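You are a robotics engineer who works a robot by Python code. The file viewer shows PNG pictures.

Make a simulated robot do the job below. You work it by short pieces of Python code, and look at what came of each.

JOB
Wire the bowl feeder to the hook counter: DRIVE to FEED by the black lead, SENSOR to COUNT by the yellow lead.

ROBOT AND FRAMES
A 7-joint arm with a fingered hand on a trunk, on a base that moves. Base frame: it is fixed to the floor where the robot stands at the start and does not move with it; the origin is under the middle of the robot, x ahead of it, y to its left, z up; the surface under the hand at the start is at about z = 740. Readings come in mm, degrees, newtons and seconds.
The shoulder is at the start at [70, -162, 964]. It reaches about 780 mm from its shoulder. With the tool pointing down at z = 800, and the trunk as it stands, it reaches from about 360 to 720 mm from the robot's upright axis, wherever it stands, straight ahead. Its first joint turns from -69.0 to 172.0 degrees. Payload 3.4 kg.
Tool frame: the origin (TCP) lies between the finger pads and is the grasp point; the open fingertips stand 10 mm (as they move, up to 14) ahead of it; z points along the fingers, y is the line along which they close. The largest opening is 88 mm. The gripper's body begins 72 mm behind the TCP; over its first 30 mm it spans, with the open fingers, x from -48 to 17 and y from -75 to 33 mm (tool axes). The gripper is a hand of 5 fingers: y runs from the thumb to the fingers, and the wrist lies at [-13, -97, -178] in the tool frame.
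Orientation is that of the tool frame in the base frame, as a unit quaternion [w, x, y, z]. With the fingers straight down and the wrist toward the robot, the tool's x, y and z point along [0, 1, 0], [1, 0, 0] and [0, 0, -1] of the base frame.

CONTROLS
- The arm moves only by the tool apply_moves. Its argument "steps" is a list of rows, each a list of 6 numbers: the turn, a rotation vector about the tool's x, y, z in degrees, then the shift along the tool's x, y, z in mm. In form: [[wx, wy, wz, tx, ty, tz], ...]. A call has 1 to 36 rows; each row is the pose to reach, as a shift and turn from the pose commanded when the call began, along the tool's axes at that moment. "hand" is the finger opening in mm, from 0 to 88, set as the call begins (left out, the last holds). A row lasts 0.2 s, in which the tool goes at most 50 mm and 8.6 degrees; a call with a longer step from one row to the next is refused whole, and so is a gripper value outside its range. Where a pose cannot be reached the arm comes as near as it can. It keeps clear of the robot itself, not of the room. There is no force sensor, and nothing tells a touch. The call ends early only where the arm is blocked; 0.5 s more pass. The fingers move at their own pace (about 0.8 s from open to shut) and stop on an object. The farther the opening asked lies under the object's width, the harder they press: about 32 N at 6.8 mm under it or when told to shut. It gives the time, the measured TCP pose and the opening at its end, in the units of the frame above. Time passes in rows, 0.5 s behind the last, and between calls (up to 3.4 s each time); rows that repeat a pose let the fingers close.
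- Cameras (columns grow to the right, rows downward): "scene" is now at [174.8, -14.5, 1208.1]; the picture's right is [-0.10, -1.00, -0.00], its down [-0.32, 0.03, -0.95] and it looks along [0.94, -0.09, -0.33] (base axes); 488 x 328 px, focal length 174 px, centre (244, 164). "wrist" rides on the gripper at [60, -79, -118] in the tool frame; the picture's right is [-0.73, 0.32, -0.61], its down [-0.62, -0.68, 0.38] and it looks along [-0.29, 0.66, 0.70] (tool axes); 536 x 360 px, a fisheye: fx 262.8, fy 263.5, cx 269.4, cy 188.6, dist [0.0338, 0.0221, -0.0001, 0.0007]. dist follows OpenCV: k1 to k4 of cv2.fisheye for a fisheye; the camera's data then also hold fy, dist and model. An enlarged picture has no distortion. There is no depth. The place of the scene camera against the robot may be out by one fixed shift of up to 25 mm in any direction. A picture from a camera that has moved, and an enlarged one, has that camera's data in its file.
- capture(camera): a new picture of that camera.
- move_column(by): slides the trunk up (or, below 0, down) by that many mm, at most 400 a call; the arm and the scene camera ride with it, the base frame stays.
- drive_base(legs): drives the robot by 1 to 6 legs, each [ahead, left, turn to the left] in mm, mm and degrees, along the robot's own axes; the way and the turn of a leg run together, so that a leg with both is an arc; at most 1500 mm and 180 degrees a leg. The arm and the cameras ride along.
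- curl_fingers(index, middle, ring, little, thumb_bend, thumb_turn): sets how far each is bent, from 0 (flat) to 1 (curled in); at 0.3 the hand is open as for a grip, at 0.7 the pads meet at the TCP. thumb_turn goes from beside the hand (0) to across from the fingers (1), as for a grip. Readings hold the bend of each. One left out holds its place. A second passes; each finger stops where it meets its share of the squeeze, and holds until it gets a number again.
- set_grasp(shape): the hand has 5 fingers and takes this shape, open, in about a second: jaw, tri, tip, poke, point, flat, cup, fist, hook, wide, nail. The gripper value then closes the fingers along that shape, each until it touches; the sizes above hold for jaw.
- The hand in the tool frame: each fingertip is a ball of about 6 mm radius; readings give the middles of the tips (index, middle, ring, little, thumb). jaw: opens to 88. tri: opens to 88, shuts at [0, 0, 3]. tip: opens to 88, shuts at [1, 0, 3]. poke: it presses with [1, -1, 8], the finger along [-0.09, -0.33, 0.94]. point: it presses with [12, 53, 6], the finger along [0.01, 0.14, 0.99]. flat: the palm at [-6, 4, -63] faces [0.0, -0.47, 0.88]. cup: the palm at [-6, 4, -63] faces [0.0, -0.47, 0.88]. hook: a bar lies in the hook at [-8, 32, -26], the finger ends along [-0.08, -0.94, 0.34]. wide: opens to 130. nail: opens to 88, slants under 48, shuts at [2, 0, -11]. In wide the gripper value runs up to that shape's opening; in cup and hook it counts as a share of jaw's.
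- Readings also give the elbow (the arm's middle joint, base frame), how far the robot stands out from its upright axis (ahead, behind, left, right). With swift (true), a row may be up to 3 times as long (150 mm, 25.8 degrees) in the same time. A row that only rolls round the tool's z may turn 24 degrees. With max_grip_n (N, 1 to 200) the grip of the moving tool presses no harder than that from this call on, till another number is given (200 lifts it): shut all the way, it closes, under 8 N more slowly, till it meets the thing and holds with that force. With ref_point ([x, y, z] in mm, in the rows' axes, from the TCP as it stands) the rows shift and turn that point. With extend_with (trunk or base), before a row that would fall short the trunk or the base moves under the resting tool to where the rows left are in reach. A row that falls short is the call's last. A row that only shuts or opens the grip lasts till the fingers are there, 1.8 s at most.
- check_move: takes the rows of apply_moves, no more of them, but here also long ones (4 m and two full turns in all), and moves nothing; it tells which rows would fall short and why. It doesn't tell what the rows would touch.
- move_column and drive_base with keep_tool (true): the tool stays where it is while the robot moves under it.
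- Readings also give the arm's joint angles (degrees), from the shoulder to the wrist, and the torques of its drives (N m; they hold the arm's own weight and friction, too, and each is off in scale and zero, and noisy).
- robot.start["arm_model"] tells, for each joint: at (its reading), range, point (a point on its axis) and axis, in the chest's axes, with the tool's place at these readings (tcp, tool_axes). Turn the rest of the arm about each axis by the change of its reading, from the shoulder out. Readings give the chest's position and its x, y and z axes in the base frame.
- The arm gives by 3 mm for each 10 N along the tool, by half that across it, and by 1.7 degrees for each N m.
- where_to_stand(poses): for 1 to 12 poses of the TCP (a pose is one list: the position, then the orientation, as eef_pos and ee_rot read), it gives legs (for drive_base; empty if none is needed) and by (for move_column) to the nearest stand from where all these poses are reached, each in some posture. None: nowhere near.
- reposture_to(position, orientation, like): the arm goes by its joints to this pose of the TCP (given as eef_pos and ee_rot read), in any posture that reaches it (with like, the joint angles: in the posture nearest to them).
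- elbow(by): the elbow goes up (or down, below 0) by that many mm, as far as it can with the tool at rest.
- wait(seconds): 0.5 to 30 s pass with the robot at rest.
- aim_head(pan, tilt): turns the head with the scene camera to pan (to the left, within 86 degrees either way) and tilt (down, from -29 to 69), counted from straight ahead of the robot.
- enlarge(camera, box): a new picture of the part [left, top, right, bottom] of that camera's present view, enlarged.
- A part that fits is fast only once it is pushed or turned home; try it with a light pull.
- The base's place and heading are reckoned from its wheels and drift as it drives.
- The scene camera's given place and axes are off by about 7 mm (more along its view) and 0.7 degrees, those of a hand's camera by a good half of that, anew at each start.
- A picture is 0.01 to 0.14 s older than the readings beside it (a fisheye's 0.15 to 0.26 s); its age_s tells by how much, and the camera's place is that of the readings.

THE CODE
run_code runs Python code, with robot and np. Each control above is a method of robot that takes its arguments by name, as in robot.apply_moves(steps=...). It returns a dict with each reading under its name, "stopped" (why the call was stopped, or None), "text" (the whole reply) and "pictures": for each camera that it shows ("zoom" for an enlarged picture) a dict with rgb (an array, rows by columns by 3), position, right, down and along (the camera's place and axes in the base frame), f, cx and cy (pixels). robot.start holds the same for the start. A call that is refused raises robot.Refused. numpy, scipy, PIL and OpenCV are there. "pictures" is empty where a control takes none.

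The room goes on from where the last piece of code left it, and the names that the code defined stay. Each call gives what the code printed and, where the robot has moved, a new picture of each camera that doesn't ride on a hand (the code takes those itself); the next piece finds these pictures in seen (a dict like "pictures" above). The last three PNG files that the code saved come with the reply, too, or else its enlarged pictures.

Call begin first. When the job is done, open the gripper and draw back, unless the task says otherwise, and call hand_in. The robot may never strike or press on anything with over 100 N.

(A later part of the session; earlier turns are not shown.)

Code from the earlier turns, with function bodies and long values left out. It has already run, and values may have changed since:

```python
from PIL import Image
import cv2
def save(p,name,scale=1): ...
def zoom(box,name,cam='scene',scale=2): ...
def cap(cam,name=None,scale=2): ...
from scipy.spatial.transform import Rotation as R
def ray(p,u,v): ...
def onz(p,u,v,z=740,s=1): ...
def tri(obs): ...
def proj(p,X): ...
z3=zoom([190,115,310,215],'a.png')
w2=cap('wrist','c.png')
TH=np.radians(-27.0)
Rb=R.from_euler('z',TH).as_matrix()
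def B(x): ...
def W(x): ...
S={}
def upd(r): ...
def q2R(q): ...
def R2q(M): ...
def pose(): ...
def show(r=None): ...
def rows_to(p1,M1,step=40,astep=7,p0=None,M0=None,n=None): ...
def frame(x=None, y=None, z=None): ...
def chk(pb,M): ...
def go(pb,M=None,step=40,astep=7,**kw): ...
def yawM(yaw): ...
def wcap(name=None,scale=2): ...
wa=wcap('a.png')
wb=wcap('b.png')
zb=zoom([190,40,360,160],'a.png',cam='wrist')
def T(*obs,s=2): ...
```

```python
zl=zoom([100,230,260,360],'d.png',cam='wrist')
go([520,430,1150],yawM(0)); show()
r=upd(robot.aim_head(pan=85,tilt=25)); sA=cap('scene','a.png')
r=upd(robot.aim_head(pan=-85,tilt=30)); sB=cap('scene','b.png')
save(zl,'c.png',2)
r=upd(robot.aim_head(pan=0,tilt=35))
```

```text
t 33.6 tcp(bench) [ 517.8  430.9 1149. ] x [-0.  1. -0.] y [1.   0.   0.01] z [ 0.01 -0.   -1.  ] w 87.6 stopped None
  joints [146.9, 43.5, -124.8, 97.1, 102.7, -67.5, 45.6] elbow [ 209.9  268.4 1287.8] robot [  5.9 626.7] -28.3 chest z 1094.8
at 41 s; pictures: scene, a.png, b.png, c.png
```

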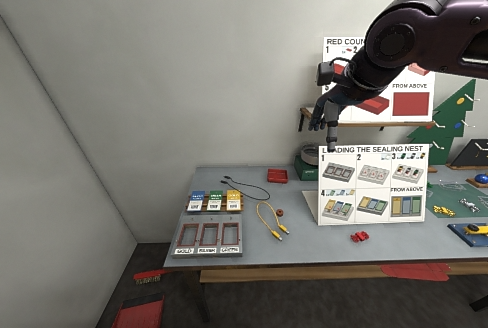

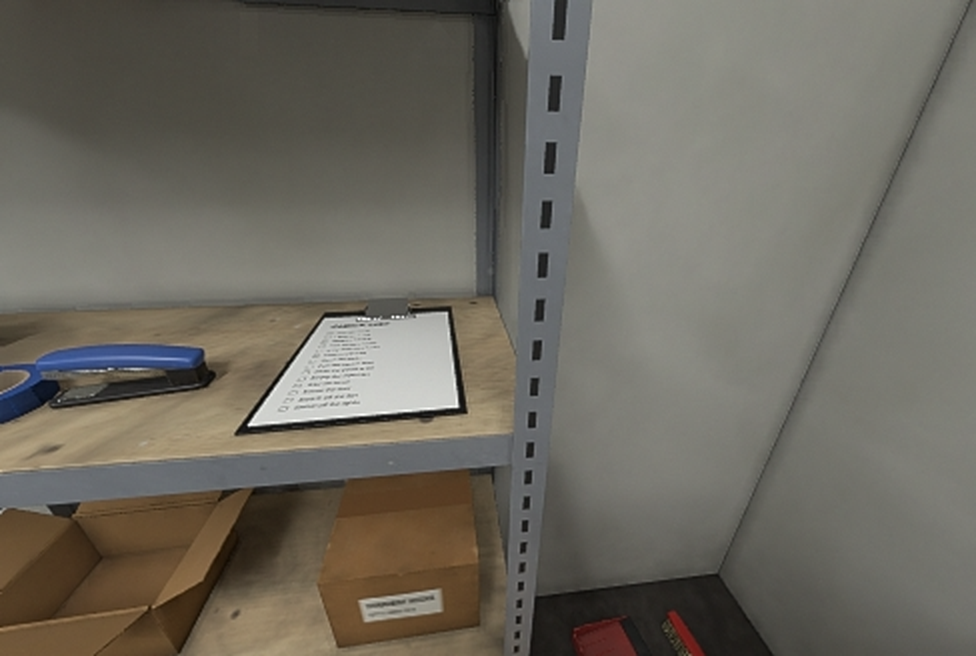

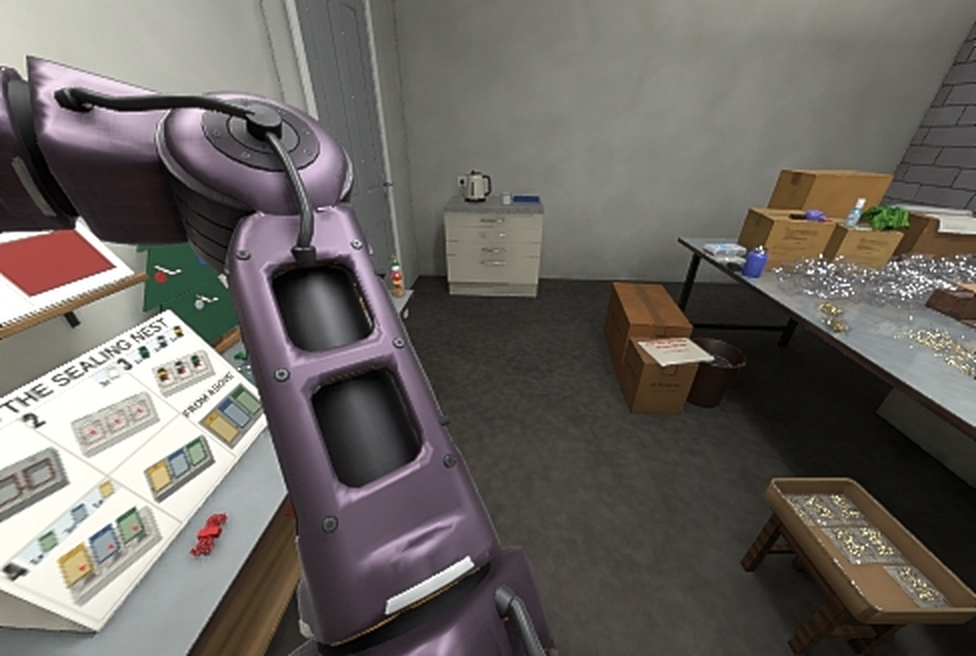

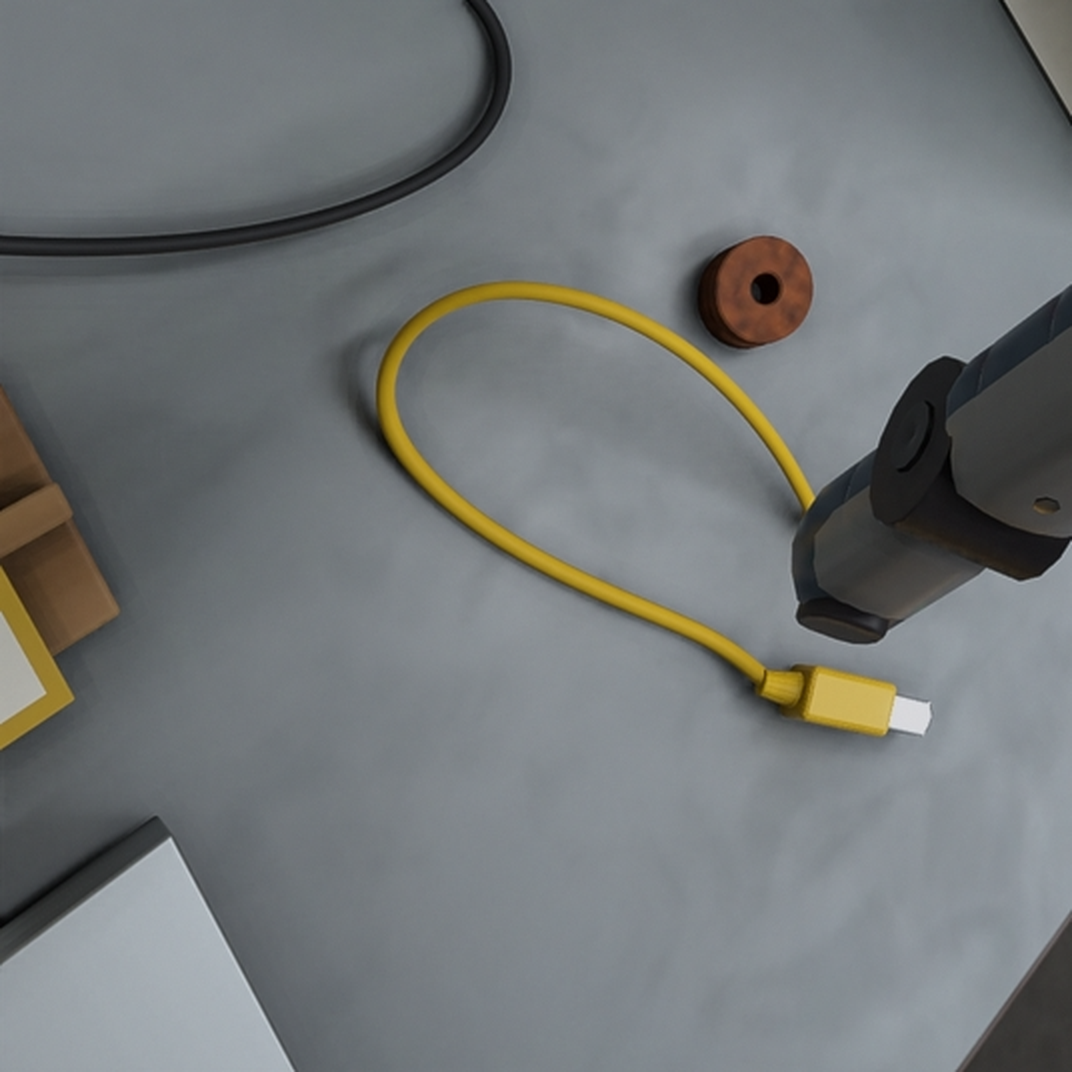

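```python
am=robot.start['arm_model']
AT=np.array(am['at']);PT=np.array(am['point']);AX=np.array(am['axis']);AX/=np.linalg.norm(AX,axis=1)[:,None];RG=np.array(am['range'])
T0=np.array(am['tcp']);M0_=np.array(am['tool_axes']).T
def fk(q):
    Rm=np.eye(3);t=np.zeros(3);pts=[];axs=[]
    for i in range(7):
        pts.append(Rm@PT[i]+t);axs.append(Rm@AX[i])
        Ri=R.from_rotvec(AX[i]*np.radians(q[i]-AT[i])).as_matrix()
        t=t+Rm@(PT[i]-Ri@PT[i]);Rm=Rm@Ri
    return Rm@T0+t,Rm@M0_,np.array(pts),np.array(axs)
def chest(): return np.array(S['chest position']),np.array(S['chest axes']).T
cp,cM=chest();p,M,pts,_=fk(S['joint angles'])
print(cp+cM@p,pose()[0]); 
with np.printoptions(precision=3): print(cM@M-pose()[1])
print('wrist pts in tool',[(M.T@(x-p)).round(0) for x in pts[3:]])
from scipy.optimize import least_squares
def ik(pb,Mb,stand,q0=None,marg=8):
    # stand: (u,v,heading rel. bench deg, chest z)
    cM=Rb@R.from_euler('z',stand[2],degrees=True).as_matrix();cp=W([stand[0],stand[1],stand[3]])
    pt=cM.T@(W(pb)-cp);Mt=cM.T@Mb
    if q0 is None:q0=np.array(S['joint angles'],float)
    mid=RG.mean(1);half=(RG[:,1]-RG[:,0])/2
    def f(q):
        p,M,_,_=fk(q)
        return np.r_[(p-pt),R.from_matrix(Mt.T@M).as_rotvec(degrees=True)*5,1.5*((q-mid)/half)**3]
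    s=least_squares(f,np.clip(q0,RG[:,0]+1,RG[:,1]-1),bounds=(RG[:,0],RG[:,1]))
    p,M,pts,_=fk(s.x)
    return s.x,np.linalg.norm(s.fun[:6]),np.array([B(cp+cM@x) for x in pts]),np.min(np.minimum(s.x-RG[:,0],RG[:,1]-s.x))
r=upd(robot.drive_base(legs=[[0,-370,1.3]])); show()
sC=cap('scene','a.png')
wc=wcap('b.png')
```

```text
[ 658.3  150.2 1150.4] [ 657.2  148.5 1149.5]
[[ 0.    -0.    -0.   ]
 [-0.    -0.    -0.002]
 [-0.002  0.001  0.   ]]
wrist pts in tool [array([-167., -306., -138.]), array([-130., -230., -163.]), array([ -13.,  -97., -178.]), array([ -13.,  -64., -134.])]
t 43.9 tcp(bench) [ 518.5   67.7 1148.5] x [-0.02  1.   -0.  ] y [1.   0.02 0.01] z [ 0.01 -0.   -1.  ] w 87.6 stopped None
  joints [146.8, 43.6, -124.7, 97.0, 102.8, -67.5, 45.5] elbow [ 214.3 -104.  1286.9] robot [  0.1 255.6] -27.2 chest z 1094.3
at 44 s; pictures: scene, a.png, b.png
```

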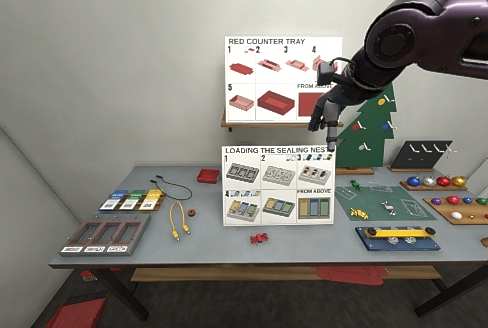

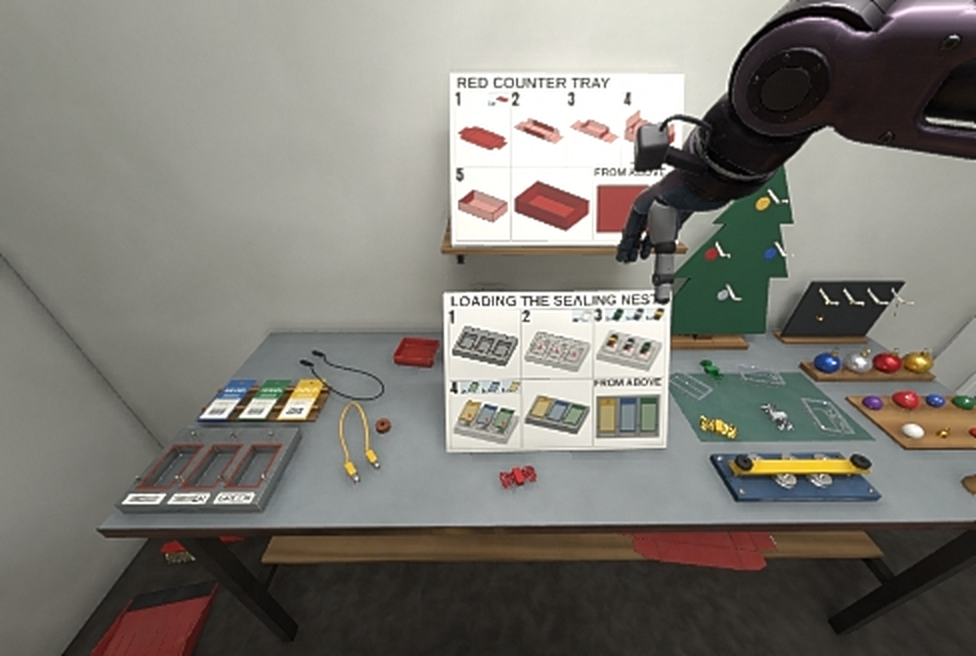

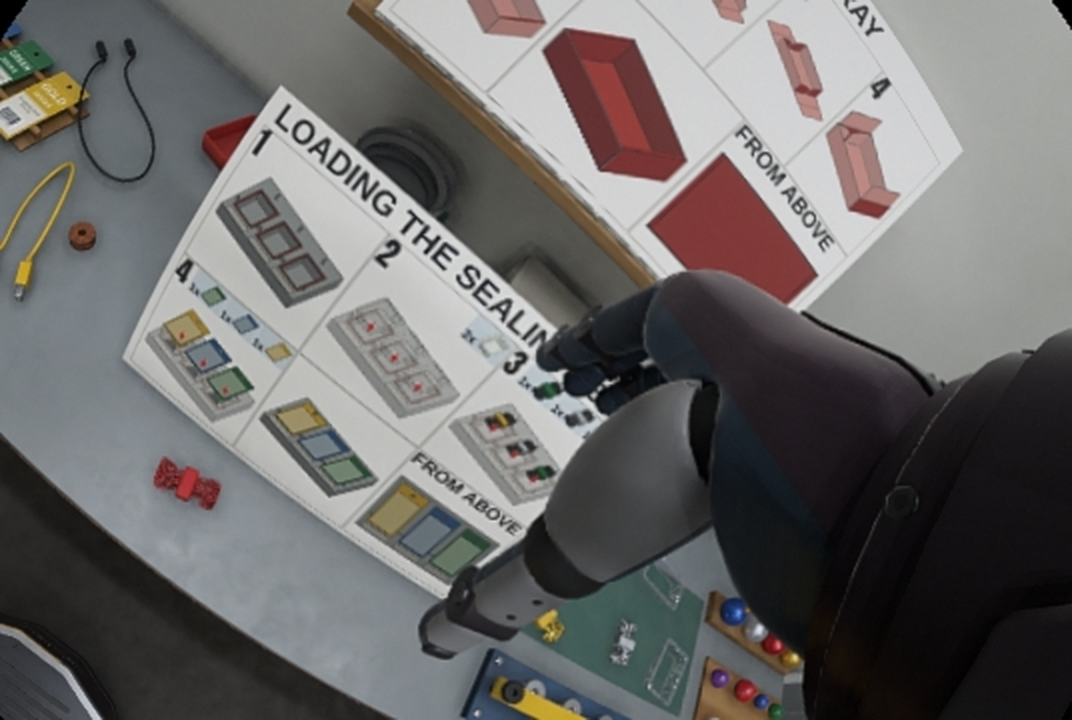

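```python
def ori(yaw=0,pitch=0,roll=0):
    # yaw about vertical; pitch: + tips fingers forward (toward tool y); roll about tool y
    return yawM(yaw)@R.from_euler('x',-pitch,degrees=True).as_matrix()@R.from_euler('y',roll,degrees=True).as_matrix()
views=[wc]
for pb,o in [([560,-50,1150],(0,0,0)),([560,200,1150],(-30,0,0)),([540,100,1080],(-35,15,0)),([540,60,1000],(-10,25,15)),([560,-40,1080],(25,10,-15)),([560,100,1200],(-20,0,20))]:
    r=go(pb,ori(*o)); show()
    views.append(wcap())
mont=np.vstack([np.hstack([v['rgb'] for v in views[1:4]]),np.hstack([v['rgb'] for v in views[4:7]])])
Image.fromarray(mont).save('a.png')
```

```text
t 45.8 tcp(bench) [ 561.5  -48.4 1149.2] x [-0.  1.  0.] y [ 1.  0. -0.] z [-0.  0. -1.] w 87.6 stopped None
  joints [140.9, 49.4, -124.8, 76.9, 105.2, -69.1, 21.6] elbow [ 220.9 -126.6 1252. ] robot [ -0.  255.5] -27.2 chest z 1093.9
t 48.4 tcp(bench) [ 558.7  199.8 1151. ] x [0.5  0.87 0.  ] y [ 0.87 -0.5  -0.  ] z [-0.  0. -1.] w 87.6 stopped None
  joints [142.9, 9.0, -129.8, 76.1, 110.3, -76.5, 80.8] elbow [ 269.    69.4 1329.1] robot [  0.  255.5] -27.2 chest z 1093.8
t 50.0 tcp(bench) [ 540.4   99.1 1080. ] x [0.57 0.82 0.  ] y [ 0.79 -0.56  0.26] z [ 0.22 -0.15 -0.97] w 87.6 stopped None
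  joints [147.7, 20.6, -141.5, 109.0, 82.4, -68.7, 110.5] elbow [ 245.1    0.3 1333.9] robot [  0.  255.5] -27.2 chest z 1093.3
t 52.0 tcp(bench) [ 538.7   60.7 1000.1] x [0.06 0.97 0.23] y [ 0.89 -0.16  0.42] z [ 0.45  0.18 -0.88] w 87.6 stopped None
  joints [127.7, 60.5, -132.2, 126.9, 30.4, -51.7, 105.9] elbow [ 214.4 -164.7 1183.8] robot [ -0.  255.5] -27.2 chest z 1093.1
t 54.8 tcp(bench) [ 559.7  -39.7 1081.2] x [-0.37  0.89 -0.26] y [0.89 0.42 0.17] z [ 0.26 -0.16 -0.95] w 87.6 stopped None
  joints [134.7, 62.7, -121.8, 98.0, 89.2, -51.4, 8.1] elbow [ 191.9 -169.7 1199.7] robot [ -0.  255.5] -27.2 chest z 1094.6
t 57.9 tcp(bench) [ 563.2  100.1 1199.6] x [0.32 0.88 0.34] y [ 0.94 -0.34 -0.  ] z [ 0.12  0.32 -0.94] w 87.6 stopped None
  joints [141.0, 38.6, -115.7, 84.1, 102.3, -69.5, 69.2] elbow [ 242.3  -77.3 1288. ] robot [ -0.  255.5] -27.2 chest z 1093.2
at 58 s; pictures: scene, a.png
```

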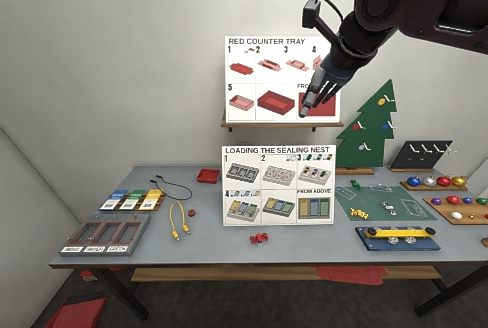

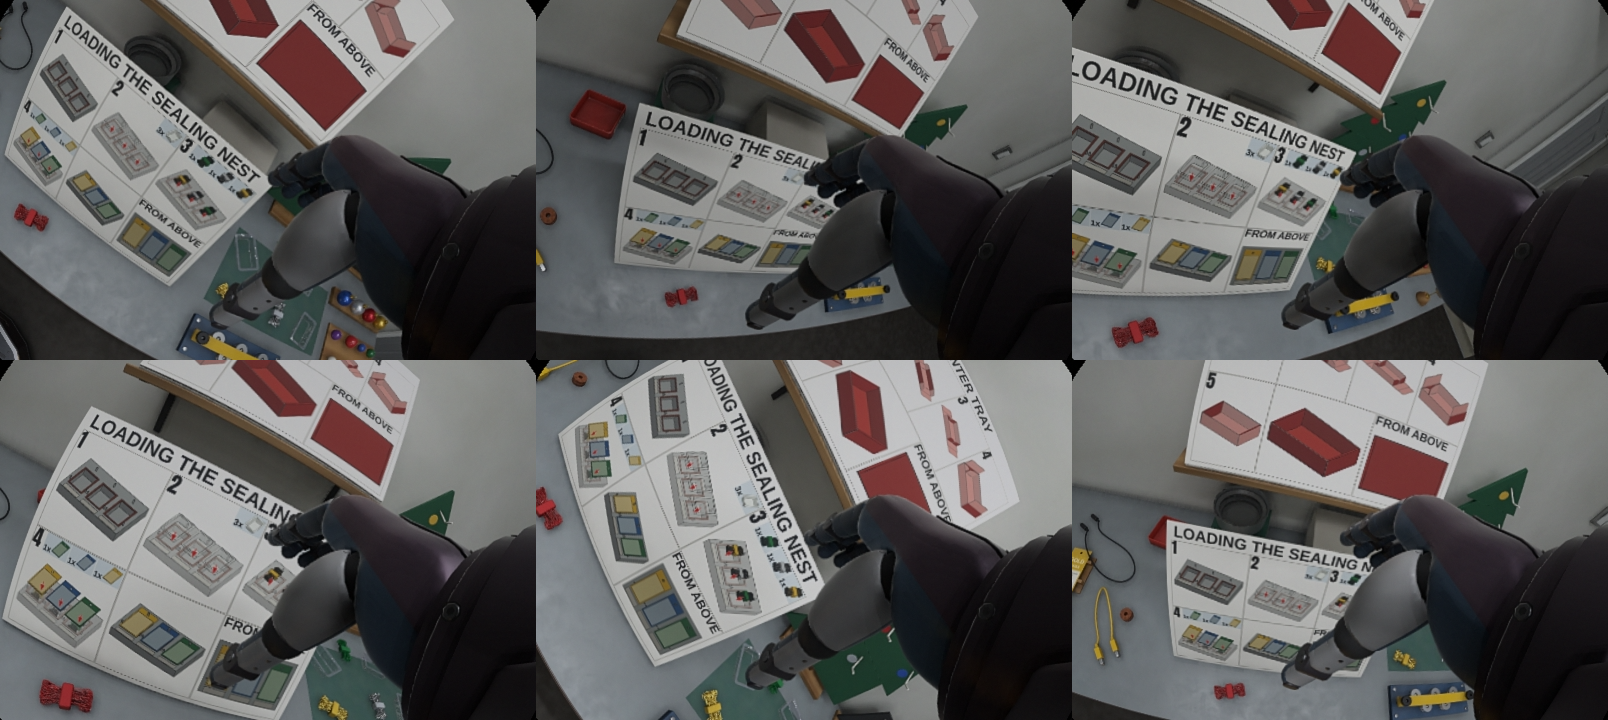

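```python
sift=cv2.SIFT_create(4000,contrastThreshold=0.02)
handmask=np.ones((360,536),np.uint8)*255
cv2.fillPoly(handmask,[np.array([[262,165],[340,125],[536,150],[536,360],[395,360],[350,265],[215,340],[200,310],[265,240],[285,205]])],0)
def feats(p,mask=None,s=2):
    g=cv2.cvtColor(p['rgb'],cv2.COLOR_RGB2GRAY);g=cv2.resize(g,None,fx=s,fy=s,interpolation=cv2.INTER_CUBIC)
    m=None if mask is None else cv2.resize(mask,None,fx=s,fy=s,interpolation=cv2.INTER_NEAREST)
    k,d=sift.detectAndCompute(g,m)
    return (np.array([x.pt for x in k])+0.5)/s-0.5,d
def camrays(p,uv):
    uv=np.array(uv,float).reshape(-1,2)
    if p.get('model')=='fisheye':
        K=np.array([[p['f'],0,p['cx']],[0,p['fy'],p['cy']],[0,0,1.]])
        xy=cv2.fisheye.undistortPoints(uv.reshape(-1,1,2),K,np.array(p['dist'],float))[:,0]
    else: xy=(uv-[p['cx'],p['cy']])/p['f']
    d=np.c_[xy,np.ones(len(xy))];return d/np.linalg.norm(d,axis=1)[:,None]
def camR(p):
    M=np.c_[p['right'],p['down'],p['along']];U,_,Vt=np.linalg.svd(M);return U@Vt
F=[feats(v,handmask) for v in views]
bf=cv2.BFMatcher()
pairs=[]
for i in range(len(views)):
    for j in range(i+1,len(views)):
        m=[a for a,b in bf.knnMatch(F[i][1],F[j][1],k=2) if a.distance<0.7*b.distance]
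        if not m: continue
        a=camrays(views[i],F[i][0][[x.queryIdx for x in m]]);b=camrays(views[j],F[j][0][[x.trainIdx for x in m]])
        pairs.append((i,j,a,b))
def corr(p,x):
    M=camR(p);return np.array(p['position'])+M@x[:3],M@R.from_rotvec(x[3:6],degrees=True).as_matrix()
def epi(x,prs):
    out=[]
    for i,j,a,b in prs:
        oi,Mi=corr(views[i],x);oj,Mj=corr(views[j],x)
        t=oj-oi;t/=np.linalg.norm(t);A=a@Mi.T;Bv=b@Mj.T
        n1=np.cross(t,A);n2=np.cross(t,Bv)
        out.append(np.sum(n1*Bv,1)/np.sqrt(np.sum(n1**2,1)+np.sum(n2**2,1))*263)
    return out
e=epi(np.zeros(6),pairs)
pr2=[(i,j,a[abs(r)<5],b[abs(r)<5]) for (i,j,a,b),r in zip(pairs,e)]
print([len(p[2]) for p in pr2])
print('before',np.median(abs(np.concatenate(epi(np.zeros(6),pr2)))))
s=least_squares(lambda x:np.r_[np.concatenate(epi(x,pr2)),x[:3]/4,x[3:]/.4],np.zeros(6),loss='soft_l1',f_scale=0.3)
with np.printoptions(precision=3):
    print(s.x,np.median(abs(s.fun)),np.sqrt(np.diag(np.linalg.inv(s.jac.T@s.jac)))*.3)
    print([round(float(np.median(r)),2) for r in epi(s.x,pr2) if len(r)])
XW=s.x.copy()
```

```text
[414, 270, 308, 273, 339, 445, 113, 206, 229, 412, 255, 192, 124, 60, 265, 263, 203, 173, 273, 135, 169]
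before 0.5508801808205177
[ 2.309 -3.627 -3.014 -0.521  0.362 -0.518] 0.2563915822399031 [0.132 0.123 0.132 0.015 0.016 0.014]
[0.19, -0.02, 0.04, -0.06, -0.04, 0.22, -0.11, 0.26, 0.34, 0.15, -0.42, -0.14, -0.14, -0.23, 0.55, -0.03, 0.06, 0.61, 0.23, 0.17, -0.25]
at 58 s; pictures: none, as the robot has not moved
```

```python
def fix(p,x=None):
    if x is None: x=XW
    o,M=corr(p,x);q=dict(p);q['position']=o;q['right']=M[:,0];q['down']=M[:,1];q['along']=M[:,2];return q
V=[fix(v) for v in views]
pts=[]
for i,j,a,b in pr2:
    oi,Mi=corr(views[i],XW);oj,Mj=corr(views[j],XW)
    for da,db in zip(a@Mi.T,b@Mj.T):
        if da@db>np.cos(np.radians(15)): continue
        l=np.linalg.lstsq(np.c_[da,-db],oj-oi,rcond=None)[0]
        X1=oi+l[0]*da;X2=oj+l[1]*db
        if np.linalg.norm(X1-X2)<2: pts.append(B((X1+X2)/2))
pts=np.array(pts)
sel=pts[(abs((pts[:,0]-593)*.866-(pts[:,2]-745)*.5)<15)&(pts[:,1]<330)&(pts[:,1]>-110)&(pts[:,2]<1010)]
for it in range(3):
    c=sel.mean(0);n=np.linalg.svd(sel-c,full_matrices=False)[2][2];d=(sel-c)@n;sel=sel[abs(d)<2.5*d.std()]
n*=np.sign(-n[0])
with np.printoptions(precision=3): print(len(sel),c,n,d.std(),np.degrees(np.arcsin(n[2])))
PN,PC=n,c
def onplane(p,u,v,n,c,s=1):
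    o,d=ray(p,u/s,v/s);o=B(o);d=B(d);return o+d*((c-o)@n)/(d@n)
print('TL',onplane(V[0],281,86,PN,PC,2),onplane(V[2],639-536,103,PN,PC))
print('BL',onplane(V[0],122,356,PN,PC,2),onplane(V[2],614-536,262,PN,PC))
print('TR',onplane(V[3],1355-1072,151,PN,PC))
print('BR',onplane(V[1],170,286,PN,PC),onplane(V[5],654-536,667-360,PN,PC))
print('shelf L',T((V[0],348,9),(V[2],2*(658-536),2*37),(V[4],2*124,2*11),(V[6],2*(1174-1072),2*(466-360))))
im=cv2.resize(views[-1]['rgb'],None,fx=3,fy=3,interpolation=cv2.INTER_CUBIC)
p,M=views[-1]['tcp']
for ft in S['fingertips']:
    for pp,col in((views[-1],(255,0,0)),(V[-1],(0,255,0))):
        X=p+M@np.array(ft);uv=proj(pp,X);rad=6/np.linalg.norm(X-pp['position'])*263*3
        cv2.circle(im,tuple(((uv+.5)*3).astype(int)),int(rad),col,1)
Image.fromarray(np.clip(im[400:1050,550:1200]*1.8,0,255).astype(np.uint8)).resize((1000,1000)).save('a.png')
```

```text
2522 [702.622 139.11  936.969] [-0.865 -0.014  0.502] 1.6447426571138206 30.146947675147597
TL [ 738.7  310.1 1003.9] [ 739.   311.5 1004.4]
BL [589.8 306.8 747.4] [589.6 307.3 747.1]
TR [ 747.2 -102.5 1006.9]
BR [ 597.7 -111.   749.4] [ 596.1 -110.6  746.5]
shelf L (array([ 803.2,  319.5, 1056.1]), [2.5, 2.5, 0.9, 3.4])
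at 58 s; pictures: a.png
```

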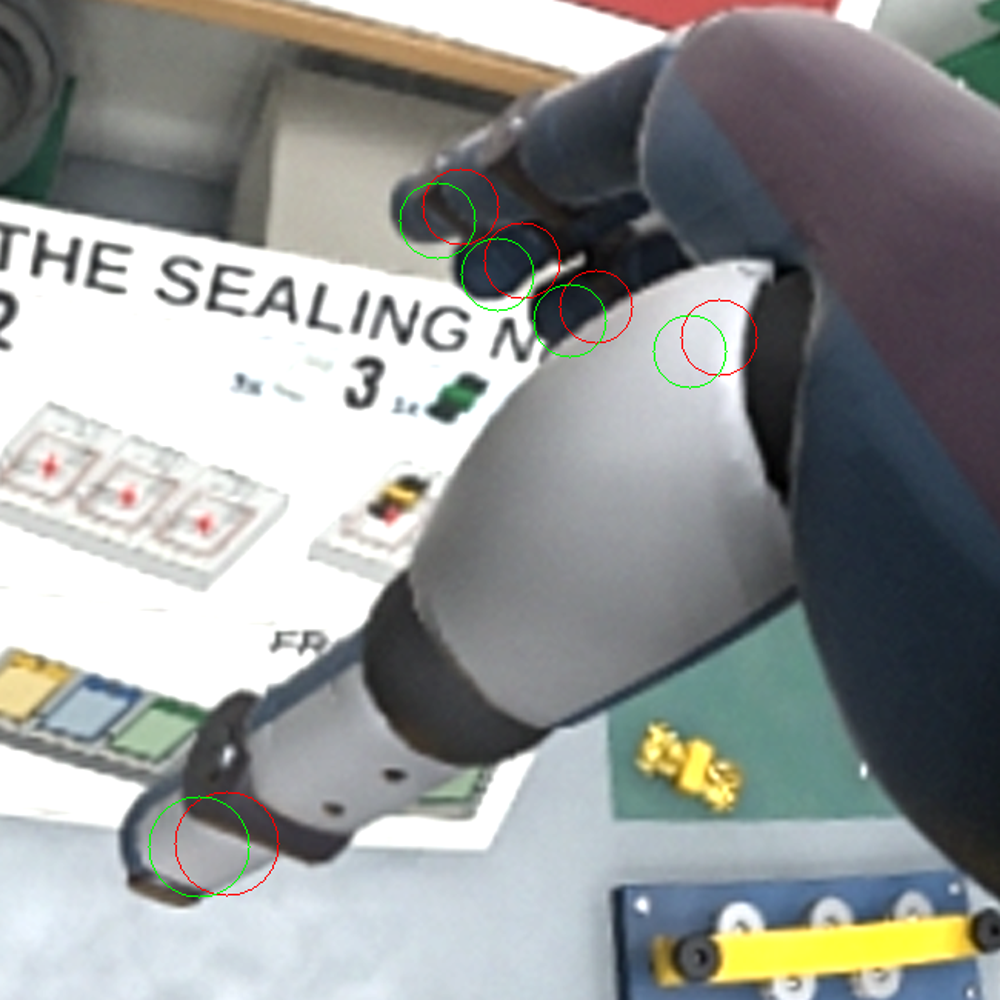

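```python
r=go([480,120,1150],ori(0),hand=30)
r=go([470,200,1130],ori(-75)); show(); print(r['text'][:200])
r=go([470,230,1130],ori(70),astep=8) if False else None
sc=cap('scene')
uv=proj(sc,pose()[0]+[0,0,70]);print(uv)
zh=zoom([int(uv[0]-120),int(uv[1]-95),int(uv[0]+120),int(uv[1]+65)],'a.png')
print(S['fingertips'])
```

```text
t 62.6 tcp(bench) [ 470.7  190.9 1130.6] x [0.91 0.41 0.  ] y [ 0.41 -0.91 -0.  ] z [ 0.  0. -1.] w 29.4 stopped None
  joints [157.9, -4.0, -146.6, 89.3, 133.9, -80.9, 111.3] elbow [ 207.   132.8 1370.7] robot [  0.  255.5] -27.2 chest z 1095.5
time: 62.6
eef_pos: [506.1, -43.6, 1130.6]
ee_rot: [-0.001, 1.0, -0.026, 0.002]
gripper_width: 29.4
shape: jaw
bend: [0.57, 0.56, 0.56, 0.56, 0.57, 1.0]
fingertips: [[5.0, 19.6, 3.0], [-8.7, 20.8, 4.7
[278.6 113.9]
[[5.0, 19.6, 3.0], [-8.7, 20.8, 4.7], [-22.7, 21.9, 0.5], [-33.8, 23.1, -11.2], [0.0, -22.6, 3.1]]
at 63 s; pictures: scene, a.png
```

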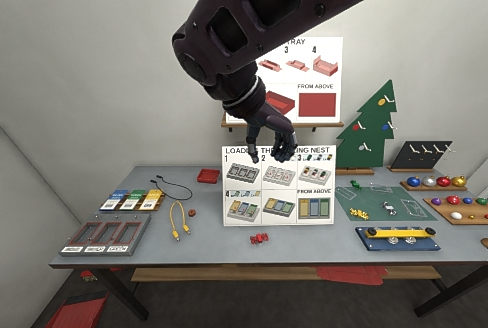

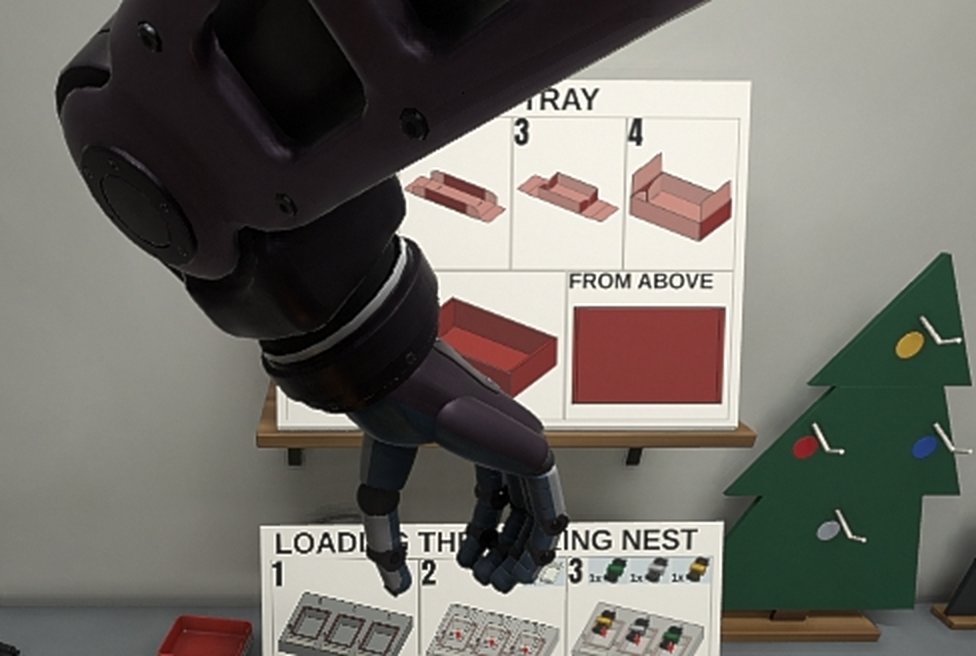

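```python
print('edge',B(onz(V[2],700-536,338,742)),B(onz(V[2],545-536,332,742)),B(onz(V[2],880-536,317,742)))
print('shelf R',T((V[1],2*319,2*147),(V[3],2*(1384-1072),2*112),(V[4],2*384,2*(501-360))))
for cz in (900,1000,1100,1200):
  for su in (100,):
    q,e,pts,m=ik([738,105,990],ori(0,-12),(su,255,0,cz));print(cz,su,q,round(e,2),round(m),pts[3],pts[5])
r=go([480,120,1150],ori(0,0)); show()
```

```text
edge [458.1 139.1 742. ] [456.7 416.9 742. ] [ 449.4 -419.3  742. ]
shelf R (array([ 781.8, -113.3, 1081.2]), [3.5, 1.8, 1.8])
900 100 [ 128.6    6.6 -147.    25.   146.1  -81.     7.3] 12.88 0 [ 425.4   75.1 1074.5] [ 666.8   92.2 1176.6]
1000 100 [ 119.7   20.4 -117.    48.9  110.7  -74.2   24.5] 0.02 7 [ 434.9   11.2 1137.2] [ 680.3   92.4 1184. ]
1100 100 [ 109.6   27.  -112.1   62.4   97.5  -66.    34.8] 0.01 15 [ 443.6  -21.4 1186.9] [ 680.3   92.4 1184.1]
1200 100 [  95.8   29.2 -105.5   65.4   84.   -60.7   40.1] 0.0 20 [ 451.8  -31.6 1221.6] [ 680.3   92.4 1184.1]
t 65.1 tcp(bench) [ 477.7  118.  1149.6] x [-0.  1.  0.] y [ 1.  0. -0.] z [-0.  0. -1.] w 29.4 stopped None
  joints [151.0, 39.9, -123.7, 106.3, 103.6, -68.5, 58.3] elbow [ 205.8  -87.6 1308.4] robot [  0.  255.5] -27.2 chest z 1094.5
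at 65 s; pictures: scene
```

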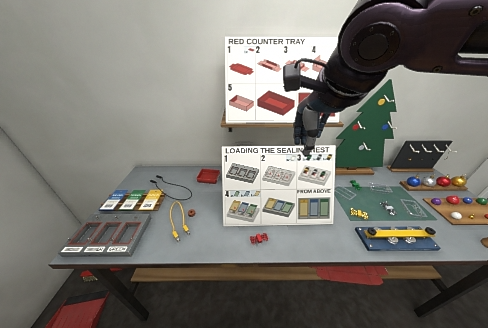

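```python
r=upd(robot.drive_base(legs=[[100,0,0]])); show()
r=upd(robot.move_column(by=60)); show()
def wz(box,name=None,scale=2):
    p=robot.enlarge(camera='wrist',box=box)['pictures']['zoom'];p=fix(p);p['tcp']=pose()
    if name: save(p,name,scale)
    return p
go([640,-30,1130],ori(0,0)); robot.wait(seconds=.5); show()
za=wz([130,0,400,270],'a.png')
go([640,0,1030],ori(-20,10)); robot.wait(seconds=.5); show()
zb2=wz([130,0,400,270],'b.png')
```

```text
t 66.7 tcp(bench) [ 578.5  118.7 1148.4] x [0. 1. 0.] y [ 1.   -0.   -0.01] z [-0.01  0.   -1.  ] w 29.4 stopped None
  joints [151.0, 39.9, -123.7, 106.3, 103.7, -68.5, 58.4] elbow [ 304.9  -87.2 1308. ] robot [ 97.1 255.4] -27.2 chest z 1093.7
t 68.0 tcp(bench) [ 578.1  118.  1209.7] x [0. 1. 0.] y [ 1. -0. -0.] z [-0.  0. -1.] w 29.4 stopped None
  joints [151.0, 39.9, -123.6, 106.2, 103.7, -68.7, 58.3] elbow [ 304.6  -86.9 1365. ] robot [ 97.2 255.5] -27.2 chest z 1154.5
t 69.4 tcp(bench) [ 640.4  -30.7 1130.3] x [-0.  1.  0.] y [1. 0. 0.] z [ 0.  0. -1.] w 29.4 stopped None
  joints [135.5, 58.0, -123.1, 95.9, 92.1, -63.9, 36.0] elbow [ 309.5 -155.1 1275.4] robot [ 97.2 255.5] -27.2 chest z 1155.5
t 71.2 tcp(bench) [ 640.8    0.8 1027.9] x [0.34 0.94 0.  ] y [ 0.92 -0.34  0.18] z [ 0.17 -0.06 -0.98] w 29.4 stopped None
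  joints [122.5, 56.4, -125.2, 115.9, 53.7, -67.8, 88.7] elbow [ 339.  -151.9 1247.6] robot [ 97.2 255.5] -27.2 chest z 1154.0
at 72 s; pictures: scene, a.png, b.png
```

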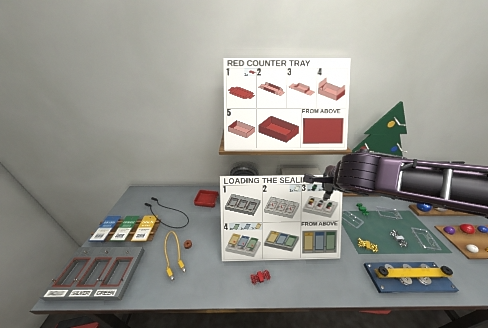

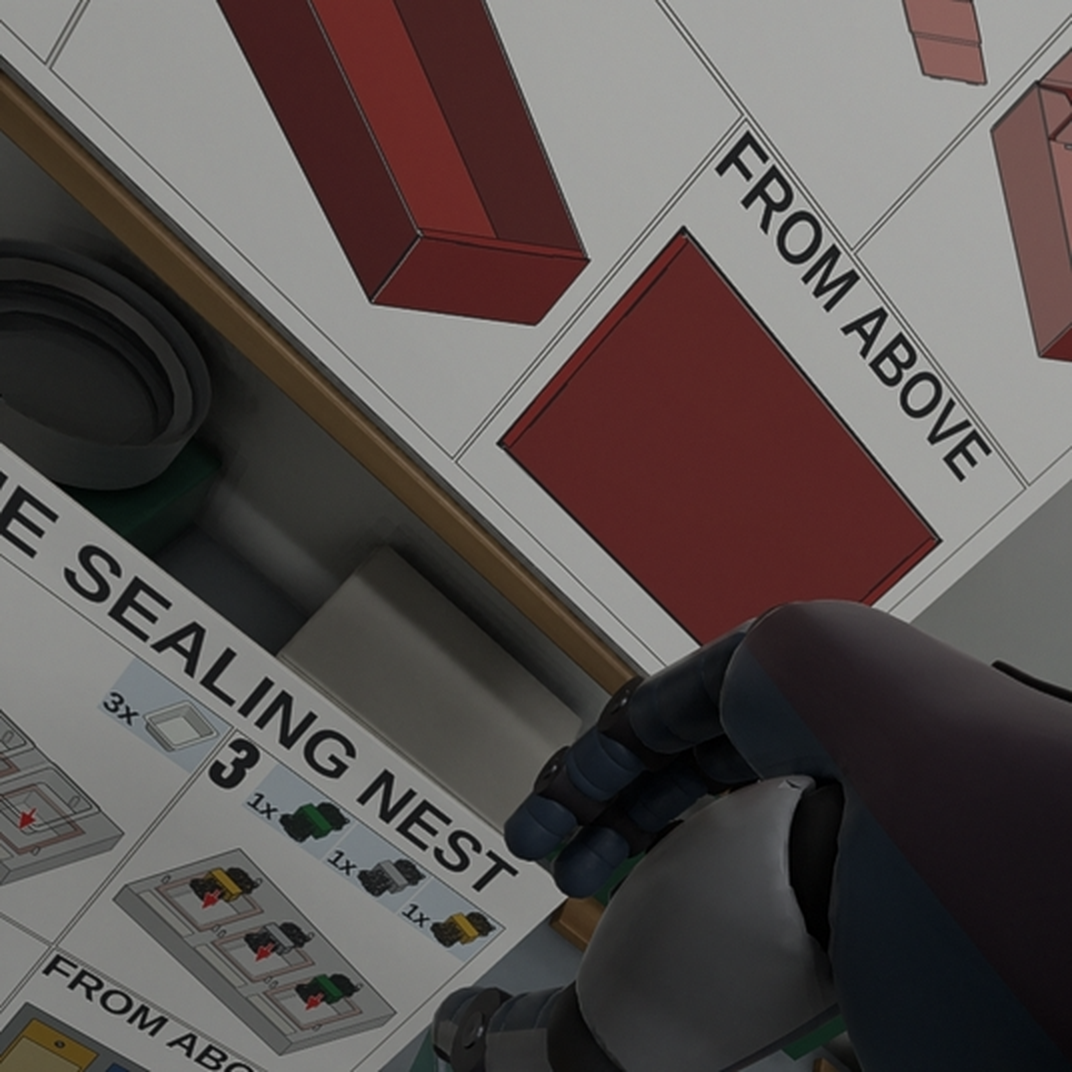

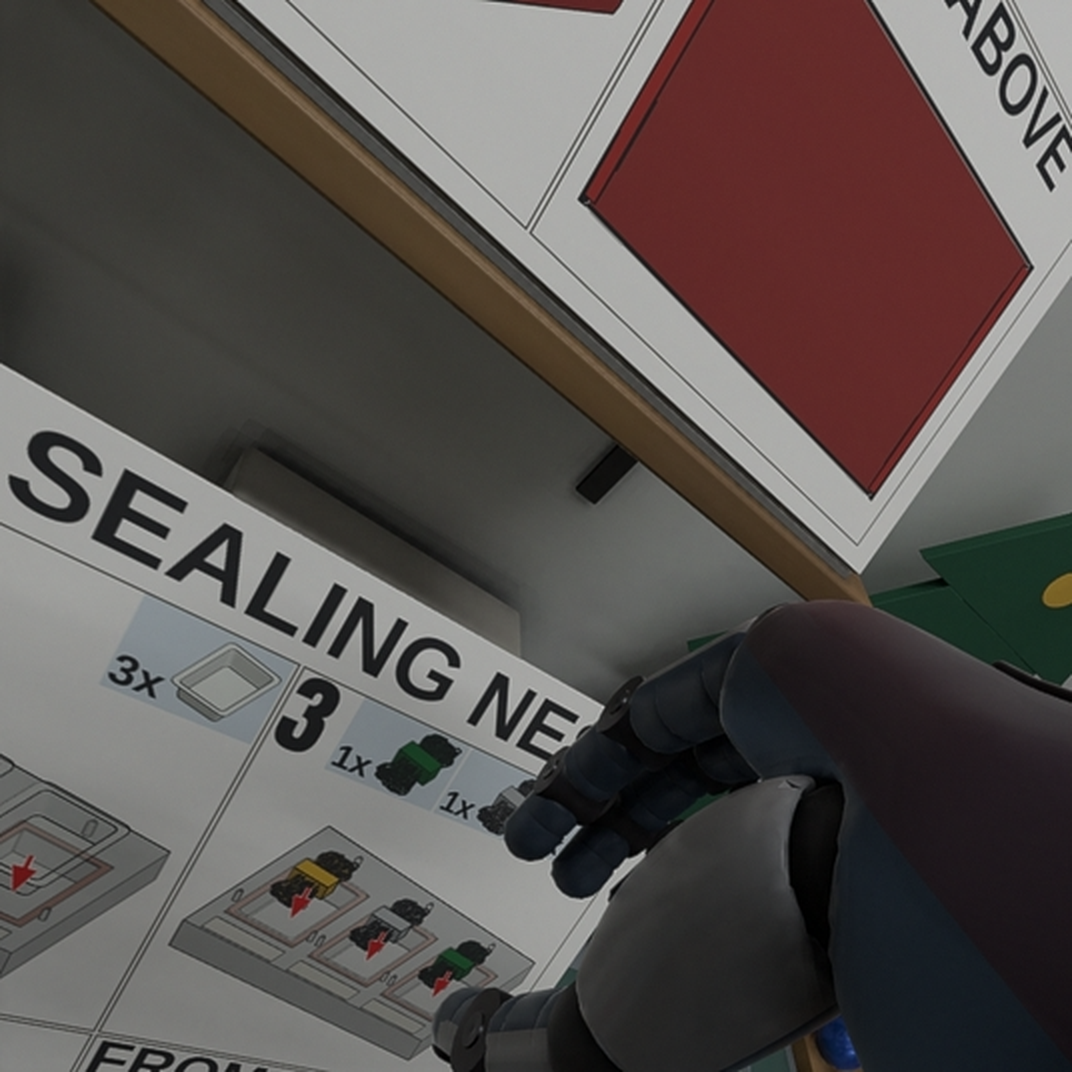

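```python
def line2(p1,a1,b1,p2,a2,b2,vs=(100,0),s=2,ax=1):
    Ns=[];Ds=[]
    for p,a,b in((p1,a1,b1),(p2,a2,b2)):
        o,d1=ray(p,a[0]/s,a[1]/s);_,d2=ray(p,b[0]/s,b[1]/s);n=B(np.cross(d1,d2));n/=np.linalg.norm(n);Ns.append(n);Ds.append(n@B(o))
    e=np.eye(3)[ax]
    return [np.linalg.solve(np.array(Ns+[e]),np.array(Ds+[v])) for v in vs]
print('shelf lower front',line2(za,(0,124),(612,697),zb2,(92,0),(806,600)))
print('shelf upper front',line2(za,(0,92),(628,682),zb2,(180,0),(845,590)))
print('poster top',line2(za,(0,443),(505,848),zb2,(0,364),(603,705)))
print('upper poster pt',T((za,457,460),(zb2,530,230)),T((za,499,443),(zb2,581,198)))
print('3 corner',T((za,233,728),(zb2,300,665)))
```

```text
shelf lower front [array([ 796.8,  100. , 1056.7]), array([ 795.8,    0. , 1057.5])]
shelf upper front [array([ 792.9,  100. , 1069.4]), array([ 793.3,    0. , 1069.9])]
poster top [array([ 743.6,  100. , 1005.6]), array([ 741.6,    0. , 1009. ])]
upper poster pt (array([ 801.7,   36.7, 1081.9]), [0.2, 0.2]) (array([ 807.9,   30. , 1094.3]), [0.2, 0.2])
3 corner (array([727.7,  35. , 980.6]), [0.0, 0.0])
at 72 s; pictures: none, as the robot has not moved
```

```python
zbf=fix(zb)
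for n,u,v in [('foot BL',227,986),('foot BR',812,759),('strut L',410,943),('strut R',745,806),('feeder FL',158,783),('feeder FR',420,724),('counter FL',588,687),('counter FR',778,645)]:
    print(n,B(onz(zbf,u,v,745,2)))
sR=B(onz(zbf,745,806,745,2)); sL=B(onz(zbf,410,943,745,2))
print(onplane(zbf,868,770,np.array([0,1.,0]),sR,2))
print(onplane(fix(wb),575,440,np.array([0,1.,0]),sL,2),onplane(fix(wa),520,425,np.array([0,1.,0]),sL,2))
print(onplane(zbf,948,598,np.array([0,1.,0]),np.array([0,316,0]),2),onplane(zbf,962,605,np.array([0,1.,0]),np.array([0,316,0]),2))
f0=B(onz(zbf,158,783,741,2))
for n,u,v in [('DRIVE',287,710),('SENSOR',422,684),('COUNT',680,634),('PEDAL',745,622),('FEED',802,610),('feeder top FL',262,657),('feeder top FR',528,620),('counter top FL',778,516),('counter top FR',958,500)]:
    print(n,onplane(zbf,u,v,np.array([1.,0,0]),f0,2))
```

```text
foot BL [778.3 314.7 745. ]
foot BR [ 785.6 -105.9  745. ]
strut L [770.1 230.8 745. ]
strut R [774.4 -22.1 745. ]
feeder FL [851.3 298.1 745. ]
feeder FR [852.  163.9 745. ]
counter FL [852.1  45.8 745. ]
counter FR [ 852.5 -137.7  745. ]
[755.7 -22.1 809.5]
[636.9 230.8 749.6] [654.9 230.8 761.4]
[ 741.5  316.  1004.9] [ 738.7  316.  1006.6]
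DRIVE [853.  260.  777.1]
SENSOR [853.  190.6 777.5]
COUNT [853.  10. 779.]
PEDAL [853.  -51.  778.9]
FEED [ 853.  -108.7  780.4]
feeder top FL [853.  297.7 815.2]
feeder top FR [853.  162.3 813.2]
counter top FL [853.   51.6 865.8]
counter top FR [ 853.  -131.7  866.7]
at 72 s; pictures: none, as the robot has not moved
```

```python
go([690,106,1045],ori(0,10)); 
go([741,106,1022],ori(0,10),step=20); show()
robot.wait(seconds=.5)
z=wz([170,90,370,290],'a.png')
```

```text
t 73.9 tcp(bench) [ 744.   104.4 1020.8] x [-0.  1.  0.] y [0.99 0.   0.17] z [ 0.17  0.   -0.99] w 29.4 stopped None
  joints [112.1, 36.1, -120.0, 89.1, 63.6, -47.5, 68.9] elbow [ 420.9  -69.7 1241.1] robot [ 97.2 255.5] -27.2 chest z 1154.3
at 74 s; pictures: scene, a.png
```

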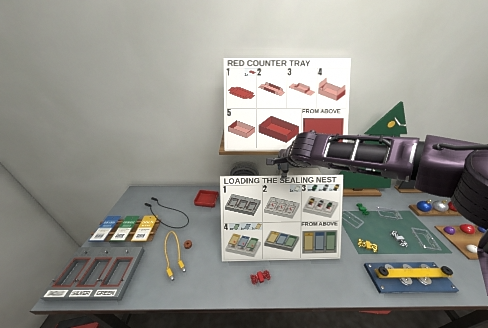

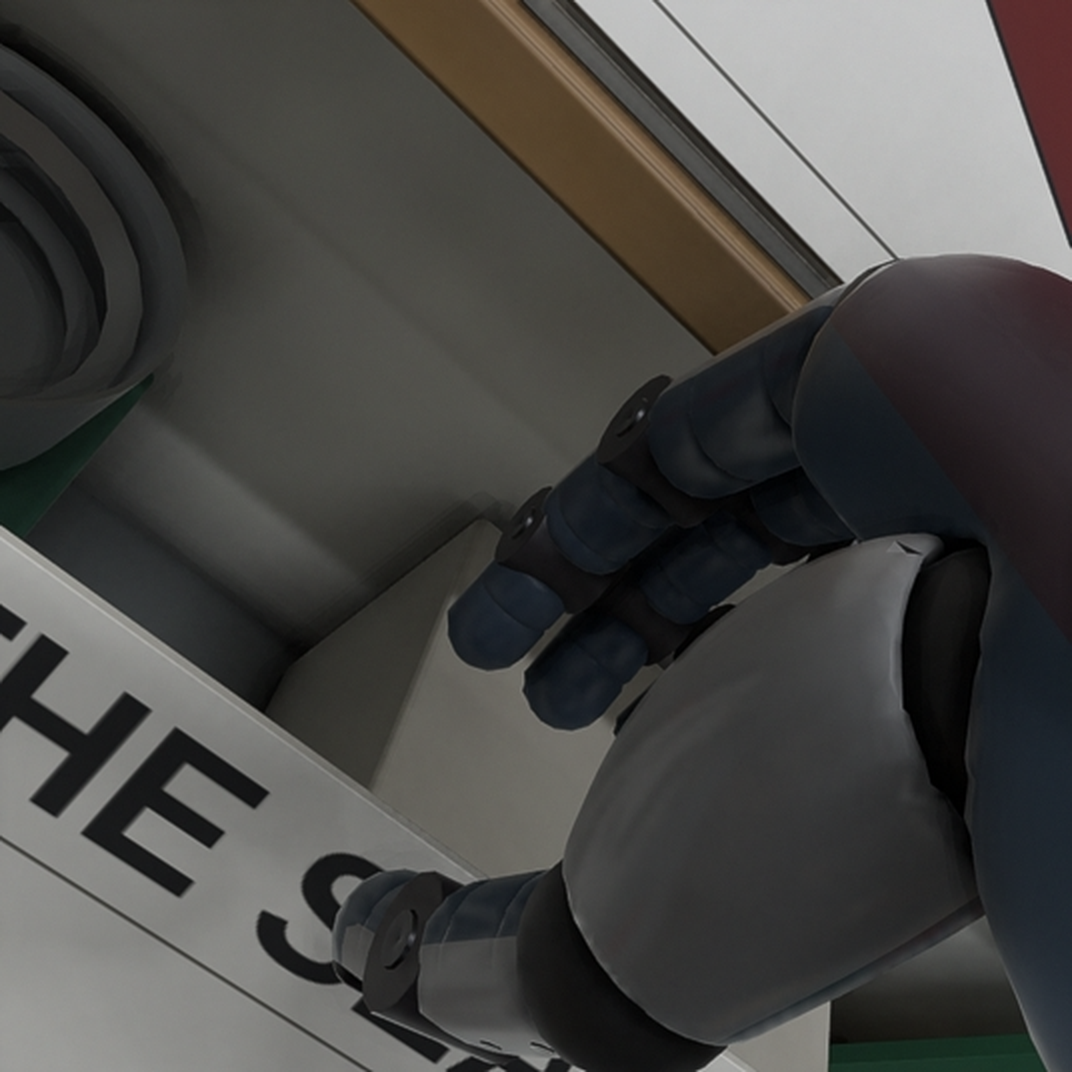

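```python
def rel(d=(0,0,0),rot=None,n=None,step=20,astep=5,hold=0,ref=None,**kw):
    # shift d (bench frame), rot = rotation vector in bench frame (deg), about ref (bench abs) or the TCP
    p,M=pose();dt=M.T@W(d);rv=np.zeros(3) if rot is None else M.T@W(rot)
    if n is None:n=max(1,int(np.ceil(max(np.linalg.norm(dt)/step,np.linalg.norm(rv)/astep))))
    rows=[[float(a) for a in list(rv*i/n)+list(dt*i/n)] for i in range(1,n+1)];rows+= [rows[-1]]*hold
    if ref is not None: kw['ref_point']=[float(a) for a in M.T@(W(ref)-p)]
    r=upd(robot.apply_moves(steps=rows,**kw))
    if r['stopped']: print('STOPPED',r['stopped'])
    if 'short' in r['text']: print([l for l in r['text'].split('\n') if 'short' in l])
    return r
sc0=cap('scene')
rel((-7,1,-32),rot=(0,20,0),n=6); show()
robot.wait(seconds=.5); z=wz([170,90,370,290],'a.png',1.5)
rel(hand=0); show(); print(S['fingertips'],S['joint torques'])
robot.wait(seconds=.5); z=wz([170,90,370,290],'b.png',1.5)
sc1=cap('scene')
```

```text
t 76.1 tcp(bench) [736.9 106.  987.6] x [-0.  1.  0.] y [ 0.98  0.   -0.17] z [-0.17  0.   -0.98] w 29.4 stopped None
  joints [107.2, 28.2, -117.6, 69.2, 93.1, -56.7, 42.0] elbow [ 444.1  -30.5 1223.2] robot [ 97.2 255.5] -27.2 chest z 1154.7
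t 78.8 tcp(bench) [737.3 105.9 987.7] x [-0.01  1.    0.  ] y [ 0.98  0.01 -0.17] z [-0.17  0.   -0.98] w 0.0 stopped None
  joints [107.1, 28.3, -117.5, 69.0, 93.3, -56.7, 41.6] elbow [ 449.3  -31.4 1220.9] robot [ 97.2 255.5] -27.2 chest z 1154.7
[[5.2, 4.1, 3.3], [-7.9, 2.6, 2.8], [-23.2, 1.3, -1.1], [-35.4, 2.4, -11.6], [2.5, -5.7, 1.3]] [13.23, -0.99, 5.71, -1.24, -0.39, 0.32, 0.2]
at 79 s; pictures: scene, a.png, b.png
```

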